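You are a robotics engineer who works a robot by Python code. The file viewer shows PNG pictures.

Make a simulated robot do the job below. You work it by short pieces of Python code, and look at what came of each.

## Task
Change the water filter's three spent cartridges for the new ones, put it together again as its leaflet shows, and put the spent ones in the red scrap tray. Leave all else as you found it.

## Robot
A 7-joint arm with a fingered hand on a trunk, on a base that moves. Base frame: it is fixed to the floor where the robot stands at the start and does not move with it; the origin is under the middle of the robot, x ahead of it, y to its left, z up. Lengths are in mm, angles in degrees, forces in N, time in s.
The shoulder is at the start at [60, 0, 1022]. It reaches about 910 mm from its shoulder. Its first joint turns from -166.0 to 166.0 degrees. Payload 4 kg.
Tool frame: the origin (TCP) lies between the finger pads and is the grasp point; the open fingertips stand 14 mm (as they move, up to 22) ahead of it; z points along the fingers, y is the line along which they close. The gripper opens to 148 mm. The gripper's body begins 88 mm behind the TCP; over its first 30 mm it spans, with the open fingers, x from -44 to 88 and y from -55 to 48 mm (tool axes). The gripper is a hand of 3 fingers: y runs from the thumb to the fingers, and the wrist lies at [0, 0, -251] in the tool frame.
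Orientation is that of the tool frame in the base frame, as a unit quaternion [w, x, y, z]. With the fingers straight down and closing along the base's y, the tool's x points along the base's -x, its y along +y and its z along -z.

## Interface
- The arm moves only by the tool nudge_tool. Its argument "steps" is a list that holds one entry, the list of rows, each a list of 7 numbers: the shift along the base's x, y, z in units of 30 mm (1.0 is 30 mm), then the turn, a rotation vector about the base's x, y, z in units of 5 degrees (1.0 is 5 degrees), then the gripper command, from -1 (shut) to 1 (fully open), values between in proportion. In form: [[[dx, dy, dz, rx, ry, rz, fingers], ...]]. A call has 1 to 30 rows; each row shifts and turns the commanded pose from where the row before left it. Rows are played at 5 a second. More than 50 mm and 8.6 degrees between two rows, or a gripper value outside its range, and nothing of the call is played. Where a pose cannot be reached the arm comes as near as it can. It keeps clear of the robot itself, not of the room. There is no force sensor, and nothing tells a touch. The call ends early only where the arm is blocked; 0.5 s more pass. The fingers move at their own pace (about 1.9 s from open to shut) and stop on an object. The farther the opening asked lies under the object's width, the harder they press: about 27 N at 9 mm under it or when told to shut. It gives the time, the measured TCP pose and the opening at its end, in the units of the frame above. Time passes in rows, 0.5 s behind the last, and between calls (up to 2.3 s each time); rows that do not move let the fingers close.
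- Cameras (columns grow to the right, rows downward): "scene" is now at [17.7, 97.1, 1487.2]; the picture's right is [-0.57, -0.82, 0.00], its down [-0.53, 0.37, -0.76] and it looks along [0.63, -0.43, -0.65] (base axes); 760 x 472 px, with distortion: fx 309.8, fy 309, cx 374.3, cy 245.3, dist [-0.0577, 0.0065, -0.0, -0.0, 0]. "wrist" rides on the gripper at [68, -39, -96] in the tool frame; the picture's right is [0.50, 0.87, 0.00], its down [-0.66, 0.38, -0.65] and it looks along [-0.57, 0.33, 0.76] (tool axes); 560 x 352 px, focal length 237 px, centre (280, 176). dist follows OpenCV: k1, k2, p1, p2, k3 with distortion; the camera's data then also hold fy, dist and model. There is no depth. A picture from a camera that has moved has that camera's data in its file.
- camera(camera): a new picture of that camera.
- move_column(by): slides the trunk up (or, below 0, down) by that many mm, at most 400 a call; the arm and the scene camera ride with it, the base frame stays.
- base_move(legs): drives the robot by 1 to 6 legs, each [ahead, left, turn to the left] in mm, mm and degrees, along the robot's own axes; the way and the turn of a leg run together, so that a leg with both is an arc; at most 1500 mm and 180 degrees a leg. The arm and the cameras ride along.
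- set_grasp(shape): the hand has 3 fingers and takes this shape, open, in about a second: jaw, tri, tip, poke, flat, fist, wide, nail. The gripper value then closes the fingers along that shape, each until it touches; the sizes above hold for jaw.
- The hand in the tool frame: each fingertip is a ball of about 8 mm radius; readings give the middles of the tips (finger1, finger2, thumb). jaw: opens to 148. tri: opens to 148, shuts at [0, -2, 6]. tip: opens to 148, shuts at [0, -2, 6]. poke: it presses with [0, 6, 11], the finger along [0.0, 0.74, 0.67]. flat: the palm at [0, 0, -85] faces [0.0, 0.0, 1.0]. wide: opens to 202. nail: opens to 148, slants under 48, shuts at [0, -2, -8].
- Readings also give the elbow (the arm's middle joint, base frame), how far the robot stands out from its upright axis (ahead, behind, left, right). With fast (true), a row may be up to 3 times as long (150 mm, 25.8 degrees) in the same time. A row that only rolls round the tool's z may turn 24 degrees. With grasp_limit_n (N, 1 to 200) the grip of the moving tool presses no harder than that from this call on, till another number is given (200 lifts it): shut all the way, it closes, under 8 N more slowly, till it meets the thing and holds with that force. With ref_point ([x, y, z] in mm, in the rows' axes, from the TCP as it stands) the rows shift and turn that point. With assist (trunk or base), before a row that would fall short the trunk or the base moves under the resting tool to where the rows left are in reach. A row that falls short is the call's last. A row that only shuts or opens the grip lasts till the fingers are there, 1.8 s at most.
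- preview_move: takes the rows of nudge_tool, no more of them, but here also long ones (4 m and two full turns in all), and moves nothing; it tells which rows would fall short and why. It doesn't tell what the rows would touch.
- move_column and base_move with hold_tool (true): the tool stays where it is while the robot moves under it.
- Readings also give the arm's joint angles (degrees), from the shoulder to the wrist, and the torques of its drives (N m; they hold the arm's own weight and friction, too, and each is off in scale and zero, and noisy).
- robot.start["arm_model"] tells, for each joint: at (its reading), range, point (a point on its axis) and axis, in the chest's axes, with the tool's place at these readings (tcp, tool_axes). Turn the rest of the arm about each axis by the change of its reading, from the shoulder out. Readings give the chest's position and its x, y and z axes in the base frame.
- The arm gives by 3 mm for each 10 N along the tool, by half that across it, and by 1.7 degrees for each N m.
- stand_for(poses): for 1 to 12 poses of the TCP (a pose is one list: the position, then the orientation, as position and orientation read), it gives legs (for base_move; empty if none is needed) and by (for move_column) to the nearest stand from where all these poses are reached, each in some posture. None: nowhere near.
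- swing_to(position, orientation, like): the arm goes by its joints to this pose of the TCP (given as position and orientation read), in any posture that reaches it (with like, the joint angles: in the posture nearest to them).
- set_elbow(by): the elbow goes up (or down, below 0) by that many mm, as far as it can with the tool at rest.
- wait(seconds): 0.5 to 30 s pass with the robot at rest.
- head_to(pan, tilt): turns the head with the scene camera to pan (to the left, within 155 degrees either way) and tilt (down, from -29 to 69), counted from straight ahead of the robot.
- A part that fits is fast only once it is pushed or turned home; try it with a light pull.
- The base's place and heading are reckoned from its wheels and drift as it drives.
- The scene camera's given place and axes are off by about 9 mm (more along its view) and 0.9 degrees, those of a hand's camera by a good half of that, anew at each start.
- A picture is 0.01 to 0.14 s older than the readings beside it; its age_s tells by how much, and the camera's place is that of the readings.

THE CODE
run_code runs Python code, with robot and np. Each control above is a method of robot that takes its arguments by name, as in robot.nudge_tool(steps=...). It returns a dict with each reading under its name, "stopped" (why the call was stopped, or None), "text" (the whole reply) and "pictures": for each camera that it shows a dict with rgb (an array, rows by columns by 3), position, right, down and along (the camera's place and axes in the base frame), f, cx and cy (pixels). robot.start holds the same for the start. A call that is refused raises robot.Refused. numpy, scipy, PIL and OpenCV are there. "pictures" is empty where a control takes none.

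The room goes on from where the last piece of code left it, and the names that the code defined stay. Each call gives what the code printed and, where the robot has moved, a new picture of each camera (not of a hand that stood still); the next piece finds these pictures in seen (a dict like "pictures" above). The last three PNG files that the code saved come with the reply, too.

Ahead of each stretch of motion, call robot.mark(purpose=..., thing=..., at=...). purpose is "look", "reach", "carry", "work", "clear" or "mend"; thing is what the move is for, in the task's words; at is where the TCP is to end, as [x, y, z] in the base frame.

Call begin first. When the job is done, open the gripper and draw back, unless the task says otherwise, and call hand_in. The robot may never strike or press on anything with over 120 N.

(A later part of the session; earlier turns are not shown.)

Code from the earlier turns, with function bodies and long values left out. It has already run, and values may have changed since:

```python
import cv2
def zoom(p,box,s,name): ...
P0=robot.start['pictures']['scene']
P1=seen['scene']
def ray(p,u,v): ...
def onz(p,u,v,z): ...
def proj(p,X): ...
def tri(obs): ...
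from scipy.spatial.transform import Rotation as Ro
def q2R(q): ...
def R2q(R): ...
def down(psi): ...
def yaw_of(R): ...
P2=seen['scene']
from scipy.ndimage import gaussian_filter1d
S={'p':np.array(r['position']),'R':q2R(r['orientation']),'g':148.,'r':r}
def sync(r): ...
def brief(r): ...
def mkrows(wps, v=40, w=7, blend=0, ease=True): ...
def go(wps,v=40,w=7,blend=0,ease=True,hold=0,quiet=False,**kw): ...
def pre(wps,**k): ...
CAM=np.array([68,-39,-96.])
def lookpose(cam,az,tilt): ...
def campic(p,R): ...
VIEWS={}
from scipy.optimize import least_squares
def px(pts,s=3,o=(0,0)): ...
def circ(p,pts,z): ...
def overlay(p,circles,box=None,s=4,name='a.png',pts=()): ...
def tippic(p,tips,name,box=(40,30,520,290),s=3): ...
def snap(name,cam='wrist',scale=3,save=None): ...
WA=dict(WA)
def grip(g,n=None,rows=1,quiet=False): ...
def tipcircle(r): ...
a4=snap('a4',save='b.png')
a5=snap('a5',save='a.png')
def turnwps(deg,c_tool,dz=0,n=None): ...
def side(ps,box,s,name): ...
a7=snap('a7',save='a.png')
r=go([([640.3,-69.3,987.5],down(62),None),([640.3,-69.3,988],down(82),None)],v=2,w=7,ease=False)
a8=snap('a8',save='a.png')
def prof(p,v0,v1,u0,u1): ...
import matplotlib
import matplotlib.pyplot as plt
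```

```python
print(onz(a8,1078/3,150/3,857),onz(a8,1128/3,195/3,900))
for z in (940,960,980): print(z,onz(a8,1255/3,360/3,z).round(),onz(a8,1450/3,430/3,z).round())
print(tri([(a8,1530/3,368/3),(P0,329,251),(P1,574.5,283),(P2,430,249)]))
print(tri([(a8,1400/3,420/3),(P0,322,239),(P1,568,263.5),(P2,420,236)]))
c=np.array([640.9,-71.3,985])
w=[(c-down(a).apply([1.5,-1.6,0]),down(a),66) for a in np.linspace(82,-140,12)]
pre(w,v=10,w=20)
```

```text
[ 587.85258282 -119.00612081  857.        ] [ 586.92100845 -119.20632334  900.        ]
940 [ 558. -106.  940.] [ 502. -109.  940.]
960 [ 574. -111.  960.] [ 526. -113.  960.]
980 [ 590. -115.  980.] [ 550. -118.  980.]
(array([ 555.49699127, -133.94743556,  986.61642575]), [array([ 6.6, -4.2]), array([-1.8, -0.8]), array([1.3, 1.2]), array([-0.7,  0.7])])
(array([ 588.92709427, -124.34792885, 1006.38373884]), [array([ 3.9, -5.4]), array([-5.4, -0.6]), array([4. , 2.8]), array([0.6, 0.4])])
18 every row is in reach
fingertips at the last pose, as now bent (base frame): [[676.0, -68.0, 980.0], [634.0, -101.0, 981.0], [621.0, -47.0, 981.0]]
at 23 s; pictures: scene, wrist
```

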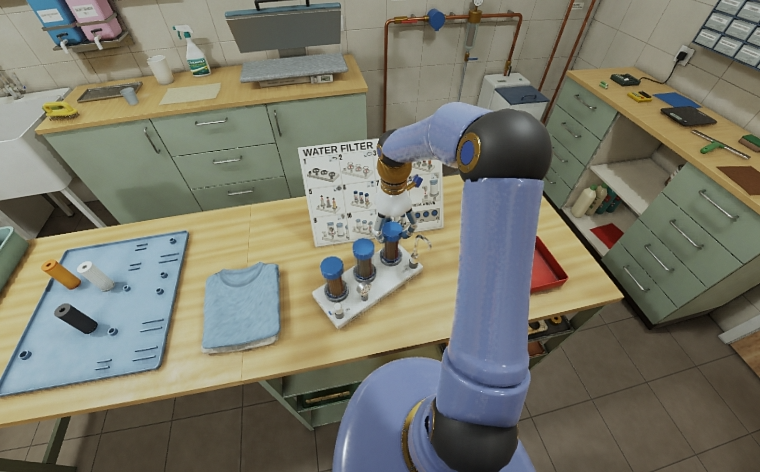

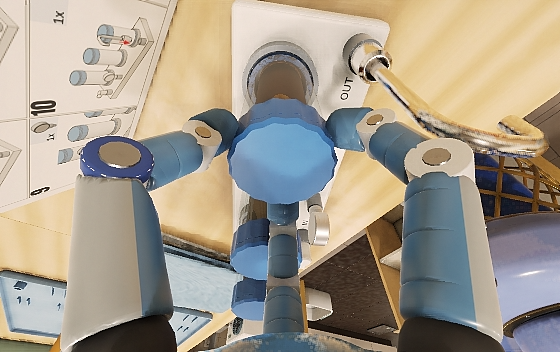

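```python
def roll(deg,g=None,step=20,hold=0,quiet=False,**kw):
    g=S['g'] if g is None else g;n=int(np.ceil(abs(deg)/step));wt=np.ones(n+(1 if n>2 else 0))
    if n>2: wt[0]=wt[-1]=.5
    rows=[[0,0,0,0,0,float(deg*x/wt.sum()/5),float(g/74-1)] for x in wt]+[[0,0,0,0,0,0,float(g/74-1)]]*hold
    r=robot.nudge_tool(steps=[rows],**kw)
    if r['stopped']: print(r['text']);sync(r);raise RuntimeError('stopped')
    S.update(R=Ro.from_euler('z',deg,degrees=True)*S['R'],g=g,r=r)
    if not quiet: brief(r)
    return r
robot.mark(purpose="work",thing="the right housing",at=[641,-71,985])
r=go([([640.3,-69.3,984.5],None,None)],v=4,ease=False,quiet=True)
r=grip(68)
r=go([([641,-71.3,984.5],None,None)],v=4,ease=False,quiet=True)
r=roll(-215.3)
a9=snap('a9')
r=grip(0,27);print(tipcircle(r))
a10=snap('a10',save='a.png')
```

```text
t 24.9 pos [643.2, -69.3, 985.6] cmd [640.3 -69.3 984.5] yaw 82.0 z-axis [ 0.003 -0.003 -1.   ] gap 69.0 stop None
   j [22.5, 34.9, 26.8, 95.0, -18.8, 54.3, -171.4] tq [-0.43, -14.75, 1.24, -5.55, -0.07, -0.02, 0.03] tips [[37.0, 20.8, 5.8], [-37.4, 22.3, 5.6], [-0.2, -40.5, 4.6]]
t 28.4 pos [642.4, -71.6, 986.1] cmd [641.  -71.3 984.5] yaw -133.0 z-axis [ 0.  0. -1.] gap 69.7 stop None
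   j [-8.0, 33.5, -15.6, 94.4, 10.6, 53.7, 21.3] tq [-0.52, -14.67, -0.98, -5.86, 0.0, 0.07, -0.03] tips [[37.0, 20.8, 5.8], [-37.4, 22.3, 5.6], [-0.2, -42.2, 4.7]]
t 30.4 pos [643.2, -72.1, 985.2] cmd [641.  -71.3 984.5] yaw -132.9 z-axis [-0.002 -0.001 -1.   ] gap 50.9 stop None
   j [-7.9, 33.4, -15.5, 94.5, 10.5, 53.6, 21.0] tq [-0.79, -17.56, -1.25, -7.66, -0.16, -0.07, 0.03] tips [[27.4, 17.2, 4.9], [-27.4, 16.9, 4.9], [0.5, -32.6, 5.2]]
(array([ 0.1, -0.2]), 32.4)
at 30 s; pictures: scene, wrist, a.png
```

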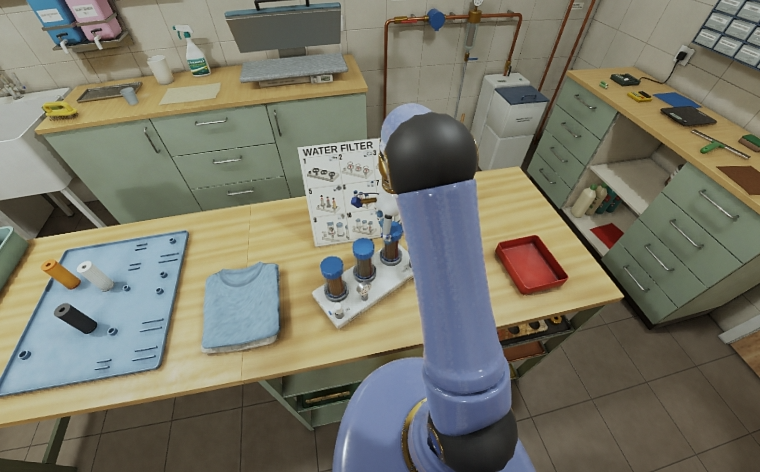

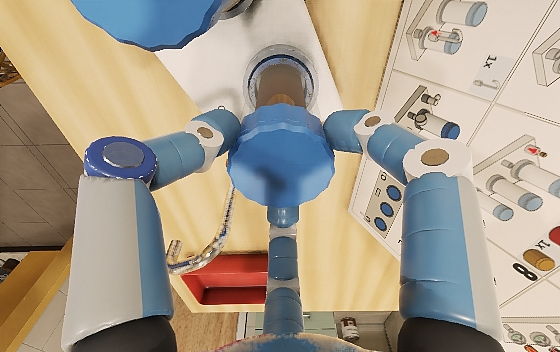

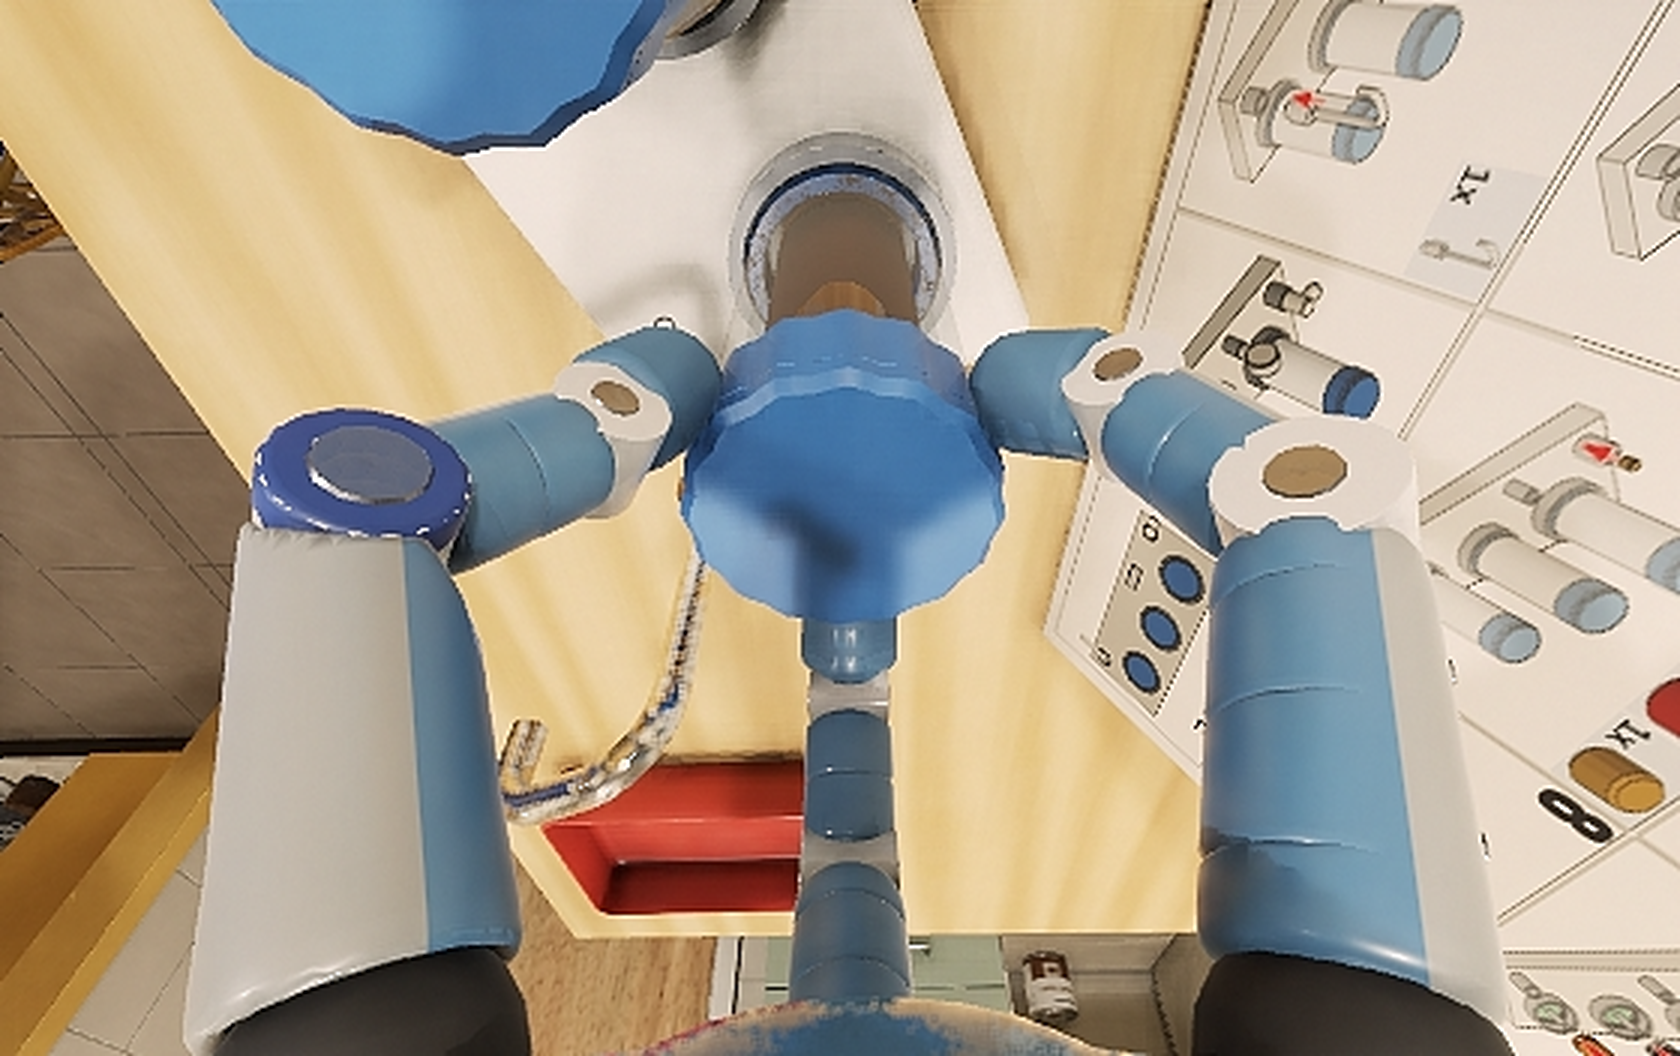

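```python
r=go([([641,-71.3,987],down(-43.3),None)],v=2,w=8,ease=False)
print(tipcircle(r))
a11=snap('a11',save='a.png')
```

```text
t 33.2 pos [643.3, -69.9, 987.6] cmd [641.  -71.3 987. ] yaw -42.7 z-axis [-0.001 -0.004 -1.   ] gap 50.5 stop None
   j [7.3, 32.6, 5.5, 94.6, -3.8, 53.0, -58.1] tq [1.44, -19.2, -0.45, -10.27, -0.83, -1.22, -0.09] tips [[27.8, 16.4, 5.3], [-27.3, 17.2, 4.5], [0.4, -33.8, 6.6]]
(array([-0., -1.]), 32.8)
at 33 s; pictures: scene, wrist, a.png
```

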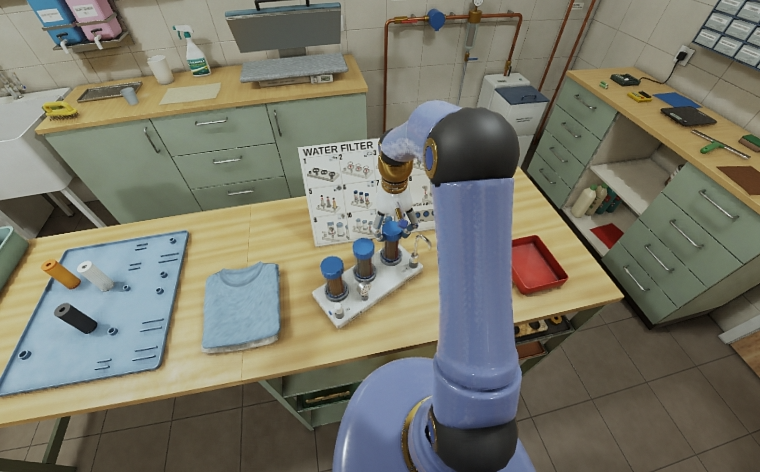

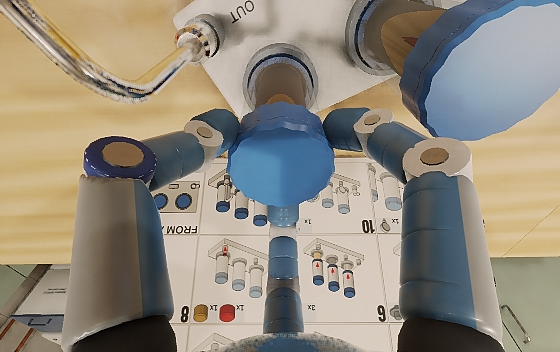

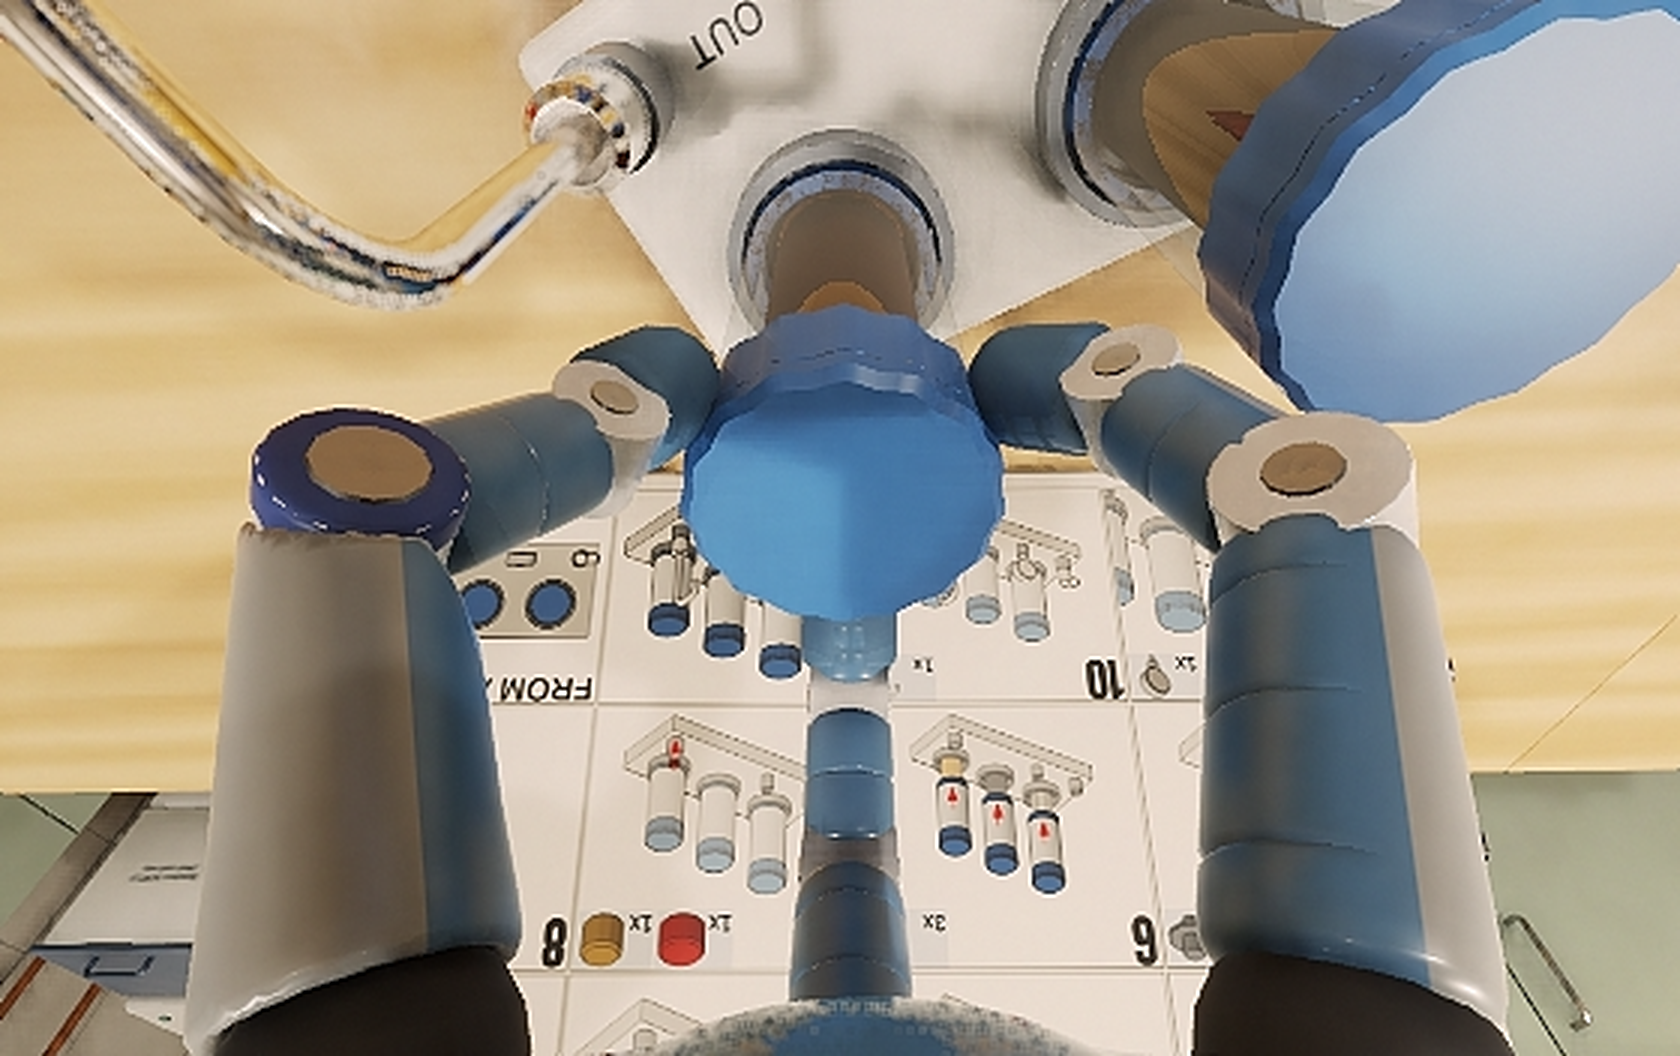

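```python
AM=robot.start['arm_model']
def fk(j):
    R=Ro.identity();t=np.zeros(3);P=[];A=[]
    for i in range(7):
        p=R.apply(AM['point'][i])+t;a=R.apply(AM['axis'][i]);P.append(p);A.append(a)
        Q=Ro.from_rotvec(a*np.radians(j[i]-AM['at'][i]));t=Q.apply(t-p)+p;R=Q*R
    return np.array(P),np.array(A),R.apply(AM['tcp'])+t
def gfeat(j):
    P,A,T=fk(j);F=np.zeros((7,3))
    for k,(X,n) in enumerate([(P[3],3),(P[5],5),(T,7)]):
        for i in range(n): F[i,k]=A[i]@np.cross((X-P[i])/1000,[0,0,1.])
    return F
FREE=[([12.8,-20.9,-64.2,125.3,-20.6,65.6,-156.6],[-0.37,1.25,1.47,-6.09,-0.08,0.01,0]),
([-6.6,40.0,-28.4,70.8,25.5,57.8,-83.6],[-0.15,-16.41,-1.56,-6.65,0.11,-0.28,-0.02]),
([-16.0,26.8,-25.8,90.0,12.5,66.0,-99.7],[0.03,-13.78,-1.18,-6.28,0.04,0.07,-0.02]),
([-15.7,31.3,-26.0,92.4,15.5,59.8,-102.0],[-0.06,-13.86,-1.43,-6.27,-0.14,0.14,-0.03]),
([-14.4,34.8,-24.2,94.8,16.9,54.1,-103.2],[0.07,-14.44,-1.24,-5.51,0.03,-0.03,-0.03]),
([22.5,34.9,26.8,95.0,-18.8,54.3,-171.4],[-0.43,-14.75,1.24,-5.55,-0.07,-0.02,0.03]),
([-8.0,33.5,-15.6,94.4,10.6,53.7,21.3],[-0.52,-14.67,-0.98,-5.86,0.0,0.07,-0.03])]
def fitg():
    global GP
    X=np.concatenate([np.hstack([gfeat(j),np.eye(7)]) for j,t in FREE]);y=np.concatenate([t for j,t in FREE])
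    GP=np.linalg.lstsq(X,y,rcond=None)[0];print(GP.round(2),(X@GP-y).reshape(-1,7).std(0).round(2))
fitg()
def force(j,t,head=-10.4):
    # force and z-moment that the hand exerts on the thing (base frame)
    P,A,T=fk(j);d=np.array(t)-np.hstack([gfeat(j),np.eye(7)])@GP
    J=np.array([[*np.cross(A[i],(T-P[i])/1000),*A[i]] for i in range(7)])
    W=1/np.array([.3,.35,.2,.25,.08,.08,.03]);pr=np.diag([0,0,0,1/.25,1/.25,0])
    x=np.linalg.lstsq(np.vstack([J*W[:,None],pr]),np.r_[d*W,np.zeros(6)],rcond=None)[0]
    Z=Ro.from_euler('z',head,degrees=True);return Z.apply(x[:3]).round(1),Z.apply(x[3:]).round(2)
for n,j,t in [('a4',[-14.4,34.8,-24.2,94.8,16.9,54.1,-103.2],[-0.16,-14.71,-1.43,-5.79,-0.03,-0.07,-0.03]),
('a5',[-14.2,34.7,-24.2,94.7,16.8,54.4,-103.2],[-0.65,-22.45,-2.39,-11.2,-0.14,-0.37,0.05]),
('a6',[-11.9,33.9,-20.5,95.0,13.9,53.5,-120.6],[0.24,-17.54,-1.52,-7.4,-0.59,0.42,-0.25]),
('a7',[-5.0,33.0,-11.1,94.6,7.7,53.6,-151.3],[2.39,-20.02,-2.26,-9.41,-1.33,-0.44,-0.06]),
('a8',[20.6,34.3,24.2,95.3,-16.9,54.2,-172.7],[1.18,-19.9,1.23,-10.41,-1.08,-1.2,-0.04]),
('a10',[-7.9,33.4,-15.5,94.5,10.5,53.6,21.0],[-0.79,-17.56,-1.25,-7.66,-0.16,-0.07,0.03]),
('a11',[7.3,32.6,5.5,94.6,-3.8,53.0,-58.1],[1.44,-19.2,-0.45,-10.27,-0.83,-1.22,-0.09])]:
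    print(n,*force(j,t),fk(j)[2].round(1))
side([a4,a8,a10,a11],(238,35,324,125),5,'a.png')
```

```text
[ 3.436e+01  6.710e+00  5.020e+00 -2.000e-01 -1.650e+00 -1.000e-01
 -2.620e+00 -3.000e-02  4.000e-02 -1.000e-02] [0.22 0.25 0.09 0.19 0.06 0.06 0.02]
a4 [ 0.1 -0.2 -0.3] [ 0.01 -0.06  0.01] [ 550.5  -26.7 -154.9]
a5 [ 2.2  0.5 16.5] [-0.4   0.21 -0.05] [ 550.   -28.3 -153.6]
a6 [-1.2 -0.3  7.1] [-0.16  0.21  0.24] [ 550.2  -26.9 -153.5]
a7 [ 0.7 -3.8 10.6] [-0.51  0.16  0.07] [ 549.2  -26.  -152.9]
a8 [ 4.5 -3.3  8.9] [-0.33 -0.1   0.04] [ 547.8  -26.2 -153.2]
a10 [0.4 0.4 6. ] [-0.29  0.06 -0.04] [ 550.9  -29.5 -152.3]
a11 [ 4.6 -3.6  7.7] [-0.17  0.06  0.08] [ 550.8  -28.2 -152.3]
at 33 s; pictures: a.png
```

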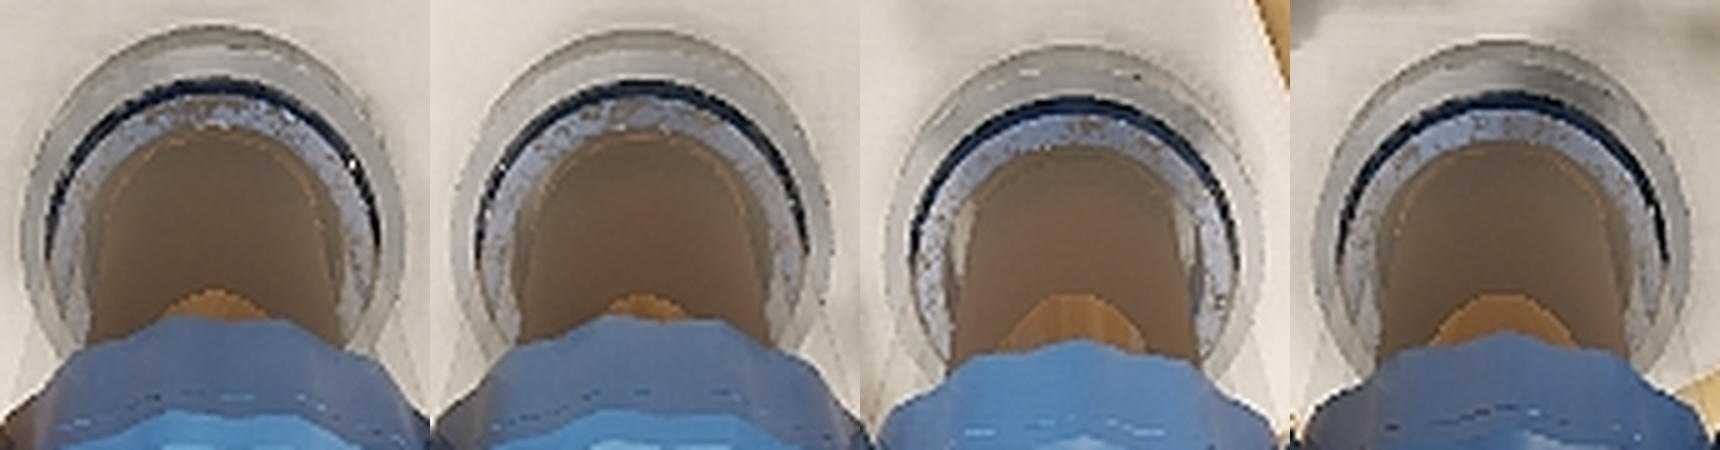

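```python
def feel(r=None):
    r=r or S['r'];f,m=force(r['joint angles'],r['joint torques'],r['robot x, y, heading'][2]);print('   F',f,'M',m,'tips',tipcircle(r));return f,m
r=go([([640.6,-71.0,988.5],down(46.7),None)],v=2,w=8,ease=False);feel()
a12=snap('a12',save='a.png')
side([a4,a8,a11,a12],(238,35,324,125),5,'b.png')
```

```text
t 36.0 pos [641.5, -72.1, 986.8] cmd [640.6 -71.  988.5] yaw 47.2 z-axis [-0.004 -0.002 -1.   ] gap 50.1 stop None
   j [22.3, 34.8, 26.3, 94.7, -18.1, 54.9, -137.2] tq [-0.34, -19.09, 1.72, -10.26, -0.88, -1.47, -0.01] tips [[26.9, 17.7, 5.7], [-28.2, 15.6, 6.6], [0.1, -32.2, 5.9]]
   F [ 6.1 -1.8  6.8] M [-0.49  0.02  0.01] tips (array([-0.,  0.]), 32.2)
at 36 s; pictures: scene, wrist, a.png, b.png
```

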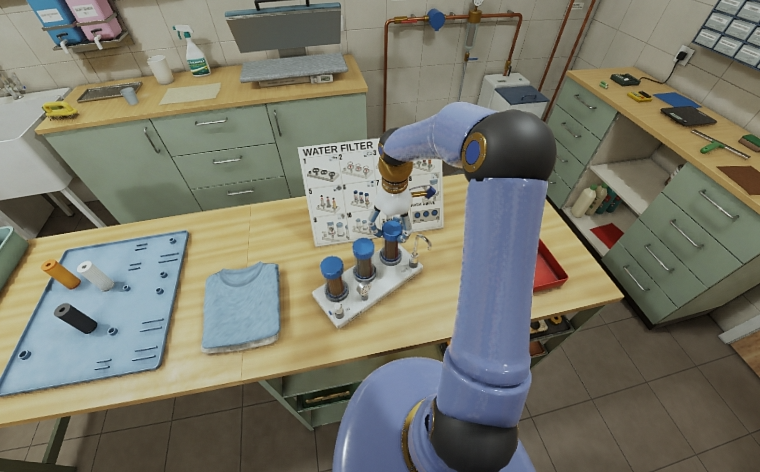

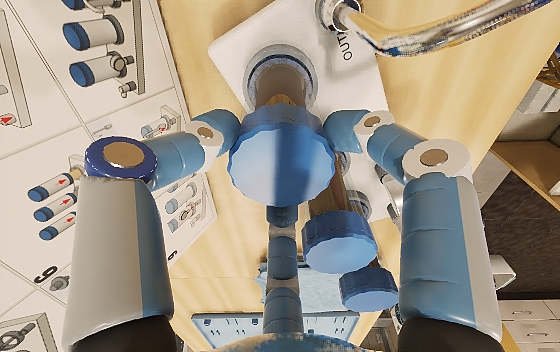

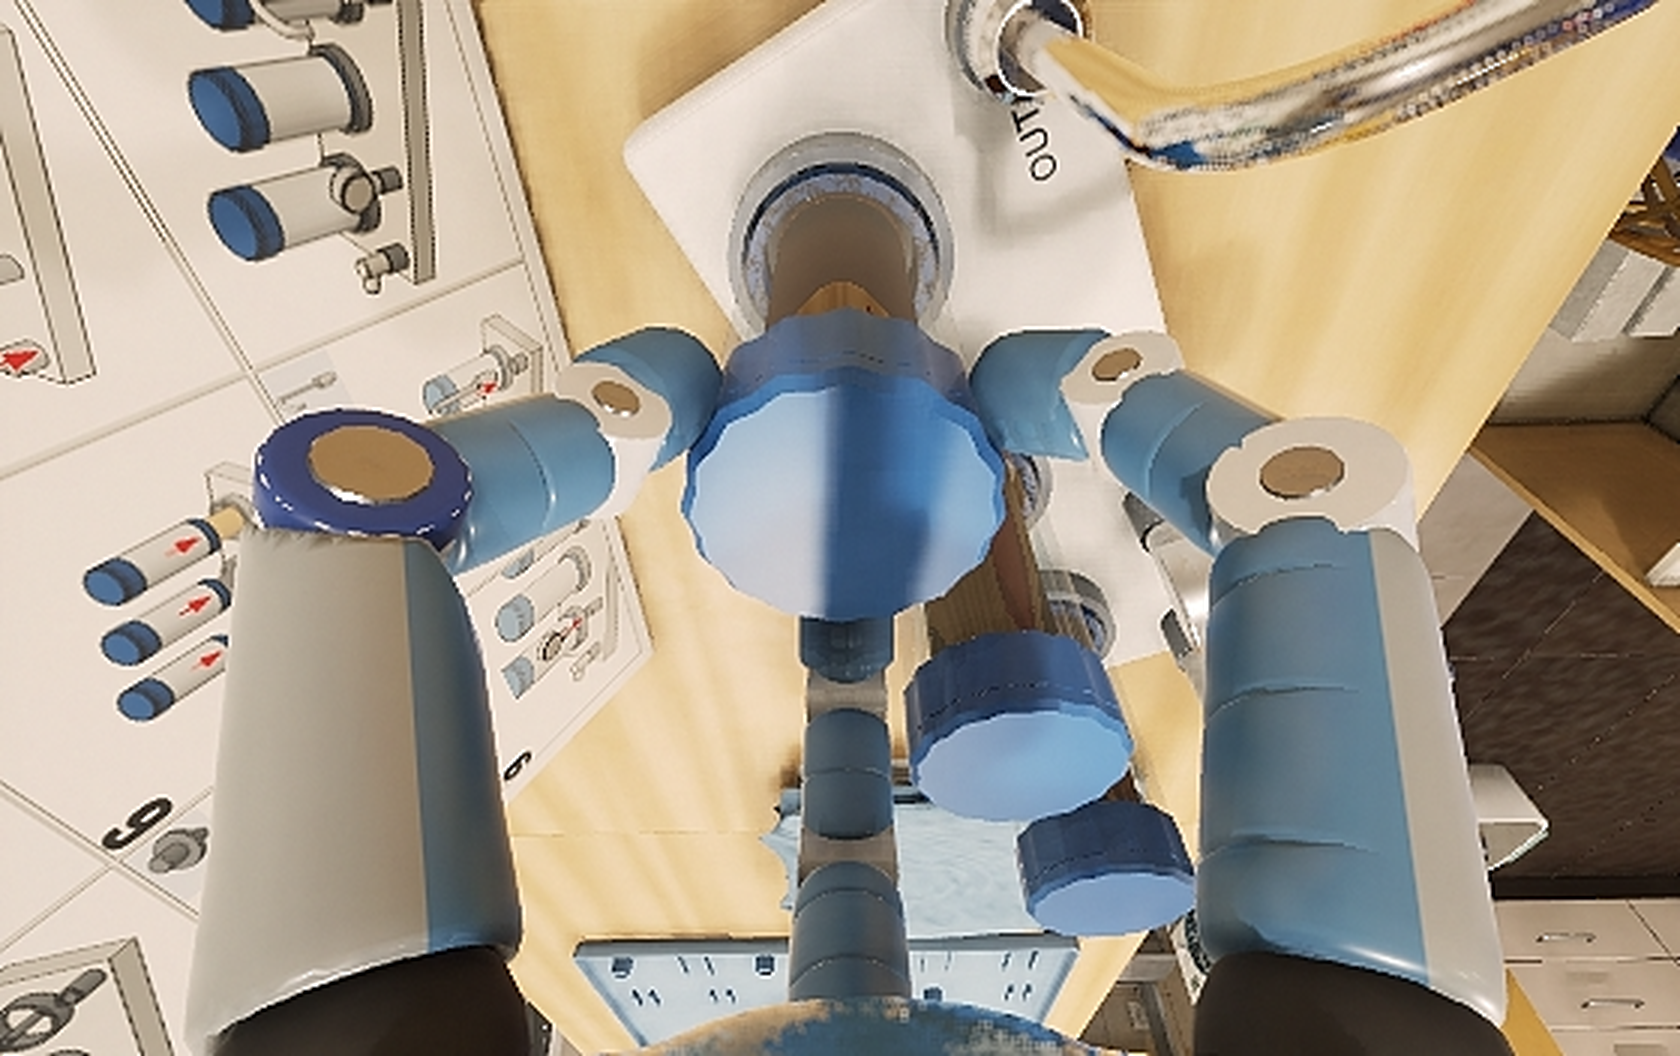

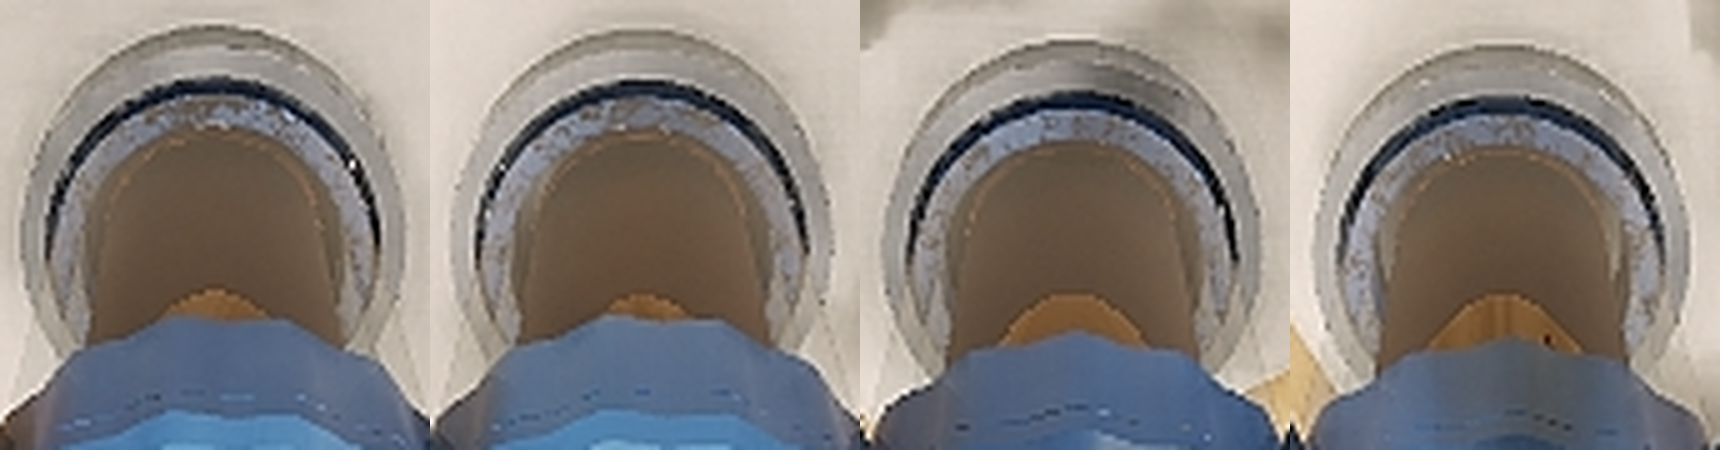

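```python
r=go([([640,-70.7,991.5],down(81.7),None)],v=2,w=8,ease=False);feel()
a13=snap('a13')
side([a4,a11,a12,a13],(238,35,324,125),5,'b.png')
```

```text
t 37.4 pos [642.7, -71.0, 988.4] cmd [640.  -70.7 991.5] yaw 82.0 z-axis [-0.007 -0.001 -1.   ] gap 50.1 stop None
   j [26.8, 36.3, 32.9, 94.5, -22.8, 56.3, -168.5] tq [-0.2, -21.0, 3.05, -9.25, 0.03, -0.06, -0.07] tips [[27.1, 16.3, 6.4], [-28.2, 15.6, 6.6], [0.0, -33.5, 5.9]]
   F [-0.2 -0.3 13.4] M [ 0.14 -0.15  0.05] tips (array([-0.3, -1. ]), 32.5)
at 37 s; pictures: scene, wrist, b.png
```

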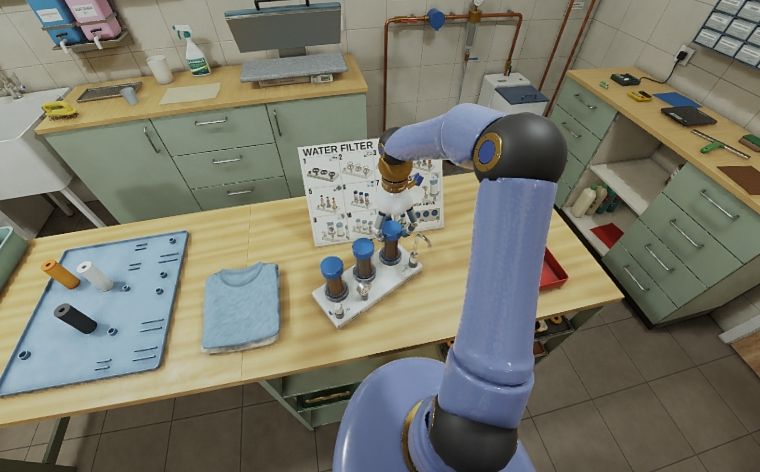

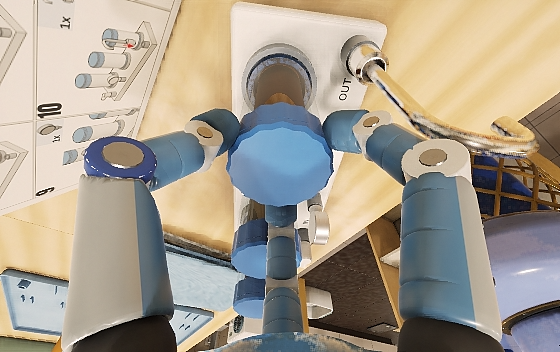

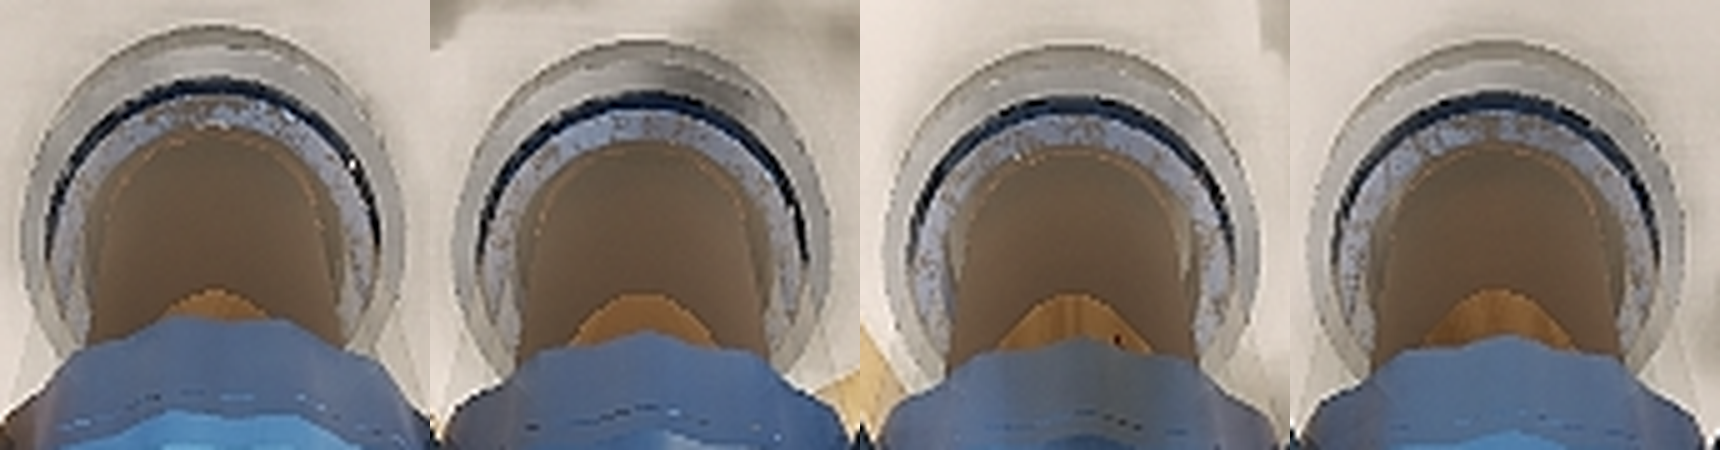

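```python
sift=cv2.SIFT_create(contrastThreshold=0.02)
def handmask(p):
    m=np.full((352,560),255,np.uint8)
    for poly in ([(35,352),(35,130),(70,50),(150,50),(245,100),(245,150),(170,200),(185,352)],[(525,352),(530,130),(495,50),(415,50),(320,100),(320,160),(395,200),(385,352)],[(255,352),(255,200),(310,200),(310,352)],[(200,352),(220,325),(345,325),(370,352)],[(222,200),(222,90),(240,40),(325,40),(343,90),(343,200),(280,212)]):
        cv2.fillPoly(m,[np.array(poly,np.int32)],0)
    return m
def feats(p):
    if 'kp' not in p:
        g=cv2.cvtColor(cv2.resize(p['rgb'],None,fx=2,fy=2,interpolation=cv2.INTER_CUBIC),cv2.COLOR_RGB2GRAY)
        k,d=sift.detectAndCompute(g,cv2.resize(handmask(p),None,fx=2,fy=2,interpolation=cv2.INTER_NEAREST))
        p['kp']=(np.array([x.pt for x in k])+.25)/2-.5+.125-.125;p['de']=d
    return p['kp'],p['de']
def match(p,q,ratio=.75):
    (k1,d1),(k2,d2)=feats(p),feats(q)
    m=[a for a,b in cv2.BFMatcher().knnMatch(d1,d2,k=2) if a.distance<ratio*b.distance]
    return k1[[a.queryIdx for a in m]],k2[[a.trainIdx for a in m]]
C0=np.array([[.5,.866,0],[-.6555,.3785,-.6535],[-.566,.3268,.757]]);U,_,Vt=np.linalg.svd(C0);C0=U@Vt
HE=np.zeros(6)
def cam(cp,cR,he=None):
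    he=HE if he is None else he;M=(cR*Ro.from_rotvec(np.radians(he[3:]))).apply(C0)
    return dict(position=cp+cR.apply(CAM+he[:3]),right=M[0],down=M[1],along=M[2],f=237.3,cx=279.5,cy=175.5)
def rays(c,uv):
    w=((uv[:,:1]-c['cx'])*c['right']+(uv[:,1:]-c['cy'])*c['down'])/c['f']+c['along'];return w/np.linalg.norm(w,axis=1)[:,None]
names=['WA','a1','a2','a3','a6','a7','a8','a9','a11','a12','a13'];VIEWS['WA']=WA
# the leaflet is a plane: keep matches that one homography explains
PM=[]
for i in range(len(names)):
    for j in range(i+1,len(names)):
        u,v=match(VIEWS[names[i]],VIEWS[names[j]])
        if len(u)<12: continue
        c=cam(VIEWS[names[i]]['cp'],VIEWS[names[i]]['cR']);w=rays(c,u);n=np.array([-.88,.17,.44]);t=((np.array([825,-105,967])-c['position'])@n)/(w@n);X=c['position']+w*t[:,None]
        ok=(t>0)&(X[:,2]>835)&(X[:,2]<1100)&(X[:,1]>-320)&(X[:,1]<105)&(np.linalg.norm(proj(cam(VIEWS[names[j]]['cp'],VIEWS[names[j]]['cR']),X)-v,axis=1)<30)
        if ok.sum()<10: continue
        H,inl=cv2.findHomography(u[ok],v[ok],cv2.RANSAC,1.0)
        if H is not None and inl.sum()>=10: inl=inl[:,0]>0;PM.append((i,j,u[ok][inl],v[ok][inl]))
print([(names[i],names[j],len(u)) for i,j,u,v in PM])
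def res(x):
    he=x[:6];n=np.array([-1,x[6],x[7]]);p0=np.array([825+x[8],-105,967]);D=x[9:].reshape(-1,6);out=[]
    cs=[cam(VIEWS[a]['cp']+d[:3],Ro.from_rotvec(np.radians(d[3:]))*VIEWS[a]['cR'],he) for a,d in zip(names,D)]
    for i,j,u,v in PM:
        w=rays(cs[i],u);X=cs[i]['position']+w*(((p0-cs[i]['position'])@n)/(w@n))[:,None];out.append(((proj(cs[j],X)-v)/.5).ravel())
    for a,d in zip(names,D):
        free=a in('a1','a2','a3','a9');out.append(d/np.array([.3,.3,.3,.06,.06,.1] if free else ([1.5]*3+[.3]*3 if a=='WA' else [1,1,5,.4,.4,.5])))
    out.append(he/np.array([4,4,4,.5,.5,.5]));return np.concatenate(out)
x0=np.zeros(9+6*len(names));x0[6:8]=[.19,.5]
s=least_squares(res,x0,loss='soft_l1');np.set_printoptions(suppress=True,linewidth=150)
sd=np.sqrt(np.diag(np.linalg.inv(s.jac.T@s.jac)))
print(s.x[:9].round(2),sd[:9].round(2),np.sqrt(np.mean(s.fun**2)))
for a,d,e in zip(names,s.x[9:].reshape(-1,6),sd[9:].reshape(-1,6)): print(a,(VIEWS[a]['cp']+d[:3]).round(1),d.round(2),e[2].round(2))
```

```text
[('WA', 'a1', 26), ('WA', 'a2', 15), ('WA', 'a3', 41), ('WA', 'a6', 19), ('WA', 'a11', 42), ('a1', 'a2', 65), ('a1', 'a3', 27), ('a2', 'a3', 82), ('a2', 'a6', 14), ('a2', 'a11', 11), ('a3', 'a6', 40), ('a3', 'a11', 31), ('a6', 'a11', 46), ('a7', 'a12', 61), ('a8', 'a9', 30), ('a8', 'a13', 88), ('a9', 'a13', 42)]
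[ -0.84  -2.33  -1.56  -0.34  -0.02  -0.16   0.21   0.59 -14.38] [0.9  1.31 3.79 0.25 0.17 0.4  0.01 0.01 3.14] 1.414654925887455
WA [ 752.6 -160.6 1077.4] [-0.81 -0.41 -1.53 -0.11  0.12  0.02] 0.78
a1 [ 634.6  -65.7 1074.9] [-0.38 -0.68 -0.07 -0.06  0.05  0.01] 0.3
a2 [ 640.   -69.4 1025.4] [ 0.49  0.58  0.4   0.02 -0.05 -0.01] 0.34
a3 [641.  -70.  983.9] [-0.03 -0.   -0.14  0.03  0.   -0.  ] 0.32
a6 [641.1 -69.4 983.6] [ 0.74 -0.17 -2.38 -0.08 -0.17 -0.03] 0.8
a7 [640.5 -68.8 986.8] [ 1.01  0.83 -0.18  0.17  0.04 -0.12] 3.54
a8 [638.9 -68.6 984.6] [-1.39  0.65 -3.35 -0.16  0.25 -0.25] 1.0
a9 [641.  -71.3 984.5] [ 0.01 -0.01  0.03 -0.   -0.01 -0.01] 0.3
a11 [640.9 -70.8 984.9] [-0.15  0.49 -2.13 -0.15 -0.06  0.76] 0.88
a12 [639.6 -71.8 988.8] [-1.03 -0.83  0.26 -0.16 -0.07  0.18] 3.55
a13 [640.9 -71.2 986.5] [ 0.86 -0.46 -4.99  0.17  0.26 -0.06] 1.0
at 37 s; pictures: none, as the robot has not moved
```

```python
from scipy.ndimage import map_coordinates
HE=s.x[:6].copy()
def radial(p,c,z,rs,angs,az):
    out=[]
    for r_ in rs:
        X=np.stack([c[0]+r_*np.cos(angs+az),c[1]+r_*np.sin(angs+az),np.full(len(angs),z)],1);uv=proj(p,X)
        out.append([map_coordinates(p['rgb'][...,k].astype(float),[uv[:,1],uv[:,0]],order=1) for k in range(3)])
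    return np.array(out)
rows_=[]
for n in ['a4','a5','a7','a8','a10','a11','a12','a13']:
    v=VIEWS[n];c=cam(v['cp'],v['cR']);c['rgb']=v['rgb'];az=np.radians(yaw_of(v['cR'])+210)
    rs=np.arange(14,42,.1);an=np.radians(np.linspace(-25,25,30));I=radial(c,(641,-71),865,rs,an,az).mean(2)
    g=np.gradient(gaussian_filter1d(I[:,0],3));ro=rs[np.argmax(np.where(rs>31,g,-9))];k=np.argmin(np.where(rs<32,I[:,0],999));lo=rs[k-40+np.argmin(g[k-40:k])];hi=rs[k+np.argmax(g[k:k+30])]
    print(n,'outer %.1f  ring from %.1f to %.1f'%(ro,ro-hi,ro-lo))
```

```text
a4 outer 35.6  ring from 7.4 to 9.9
a5 outer 34.1  ring from 7.6 to 10.0
a7 outer 35.3  ring from 7.8 to 10.2
a8 outer 32.9  ring from 7.5 to 10.1
a10 outer 32.8  ring from 7.6 to 10.3
a11 outer 33.3  ring from 7.7 to 10.5
a12 outer 32.4  ring from 7.6 to 10.5
a13 outer 31.7  ring from 7.7 to 10.8
at 37 s; pictures: none, as the robot has not moved
```

```python
robot.mark(purpose="work",thing="the right housing",at=[641,-71,990])
r=go([([640.7,-71.2,986.5],None,None)],v=6,ease=False,quiet=True)
r=grip(68,quiet=True)
r=roll(-275,step=22);feel()
FREE.append((r['joint angles'],r['joint torques']))
a14=snap('a14')
r=grip(0,27);feel()
r=go([([640.5,-71.2,989],down(-193.3+70),None)],v=2,w=8,ease=False);feel()
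a15=snap('a15')
side([a4,a13,a14,a15],(238,35,324,125),5,'b.png')
```

```text
t 42.7 pos [643.1, -71.3, 987.0] cmd [640.7 -71.2 986.5] yaw 167.0 z-axis [-0.004 -0.002 -1.   ] gap 67.7 stop None
   j [-17.1, 35.3, -28.1, 94.4, 19.1, 55.3, 74.8] tq [-0.54, -15.16, -1.57, -5.54, -0.01, -0.01, -0.03] tips [[36.1, 21.2, 5.5], [-36.3, 20.8, 6.0], [0.4, -41.9, 6.2]]
   F [-0.7  0.5  0.3] M [-0.09 -0.21  0.02] tips (array([ 0., -0.]), 41.9)
t 44.6 pos [643.4, -71.2, 986.5] cmd [640.7 -71.2 986.5] yaw 167.0 z-axis [-0.004 -0.002 -1.   ] gap 51.5 stop None
   j [-17.1, 35.5, -28.0, 94.3, 19.1, 55.3, 74.8] tq [0.25, -17.08, -2.03, -8.42, 0.05, -0.91, 0.06] tips [[29.3, 16.6, 5.1], [-28.0, 14.7, 4.8], [0.4, -32.0, 5.5]]
   F [ 3.8 -1.1  3.9] M [-0.08  0.05 -0.07] tips (array([1.2, 0.4]), 32.5)
t 46.8 pos [642.0, -72.2, 987.2] cmd [640.5 -71.2 989. ] yaw -123.0 z-axis [ 0.001  0.003 -1.   ] gap 51.2 stop None
   j [-5.1, 32.8, -11.6, 94.5, 8.0, 53.5, 13.1] tq [-1.04, -19.38, -0.34, -8.96, 0.44, -0.57, -0.05] tips [[28.8, 16.4, 4.5], [-26.8, 16.4, 5.7], [0.4, -32.0, 5.5]]
   F [2.1 1.  8.2] M [ 0.09 -0.21  0.03] tips (array([1. , 0.2]), 32.2)
at 47 s; pictures: scene, wrist, b.png
```

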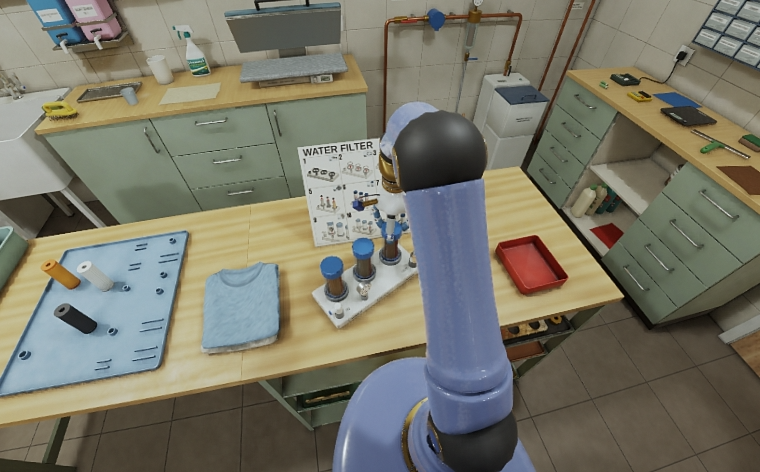

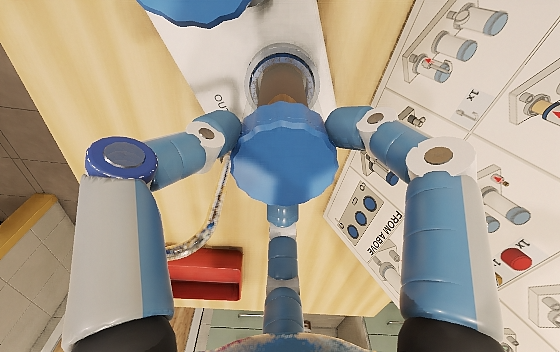

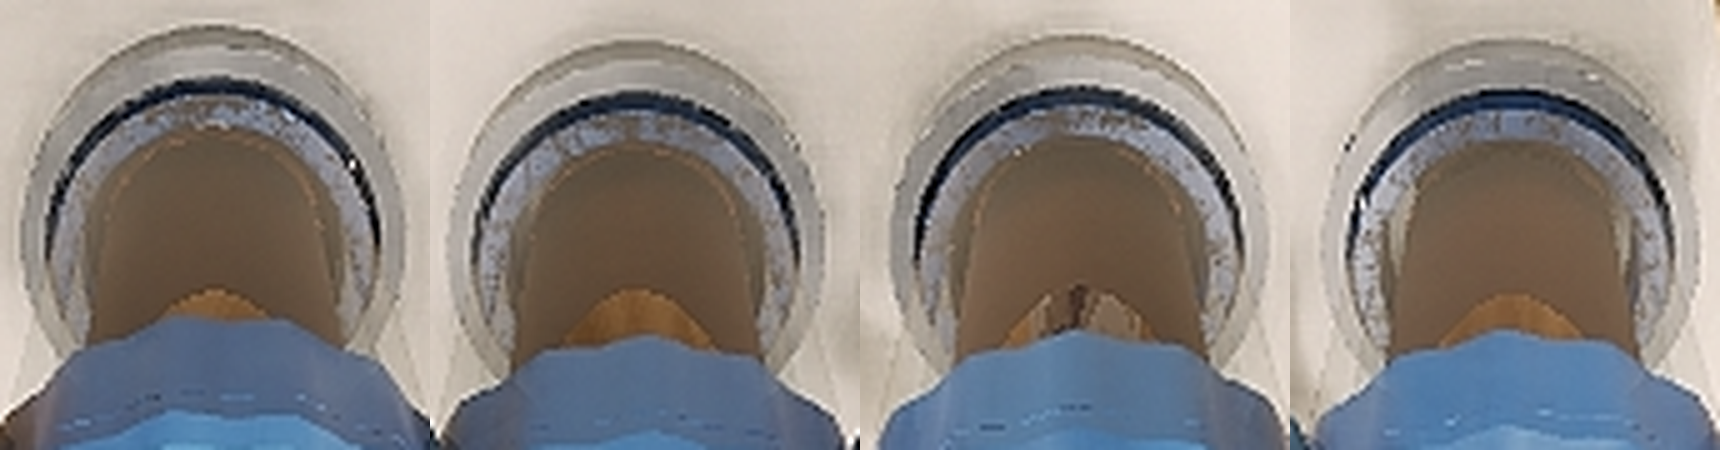

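```python
tot=380
for k,(d,dz) in enumerate([(90,1.5),(90,1.3)]):
    r=go([(S['p']+[0,0,dz],Ro.from_euler('z',d,degrees=True)*S['R'],None)],v=2,w=8.4,ease=False);tot+=d;f,m=feel();print(tot)
    snap('a%d'%(16+k))
    if f[2]<4: break
side([a4,a15,VIEWS['a16'],VIEWS['a%d'%(16+k)]],(238,35,324,125),5,'b.png')
```

```text
t 49.3 pos [644.2, -71.0, 987.0] cmd [640.5 -71.2 990.5] yaw -32.9 z-axis [ 0.001  0.002 -1.   ] gap 51.2 stop None
   j [10.0, 32.6, 9.0, 94.4, -6.0, 53.3, -66.4] tq [-0.43, -18.18, 0.83, -7.71, -0.01, 0.62, -0.04] tips [[29.5, 17.4, 5.8], [-26.8, 16.4, 5.7], [0.4, -32.0, 5.5]]
   F [-1.3  0.7  8.5] M [-0.03  0.21  0.03] tips (array([1.6, 0.5]), 32.6)
470
t 51.8 pos [643.2, -71.0, 988.1] cmd [640.5 -71.2 991.8] yaw 57.1 z-axis [-0.001  0.002 -1.   ] gap 51.2 stop None
   j [24.7, 35.5, 29.8, 94.4, -20.3, 55.6, -145.5] tq [1.14, -18.44, 1.54, -7.12, -0.62, 0.62, -0.04] tips [[29.5, 17.4, 5.8], [-28.3, 16.7, 5.8], [0.4, -32.0, 5.5]]
   F [-2.8 -1.5  8.2] M [-0.27 -0.12  0.03] tips (array([0.8, 1. ]), 33.0)
560
at 52 s; pictures: scene, wrist, b.png
```

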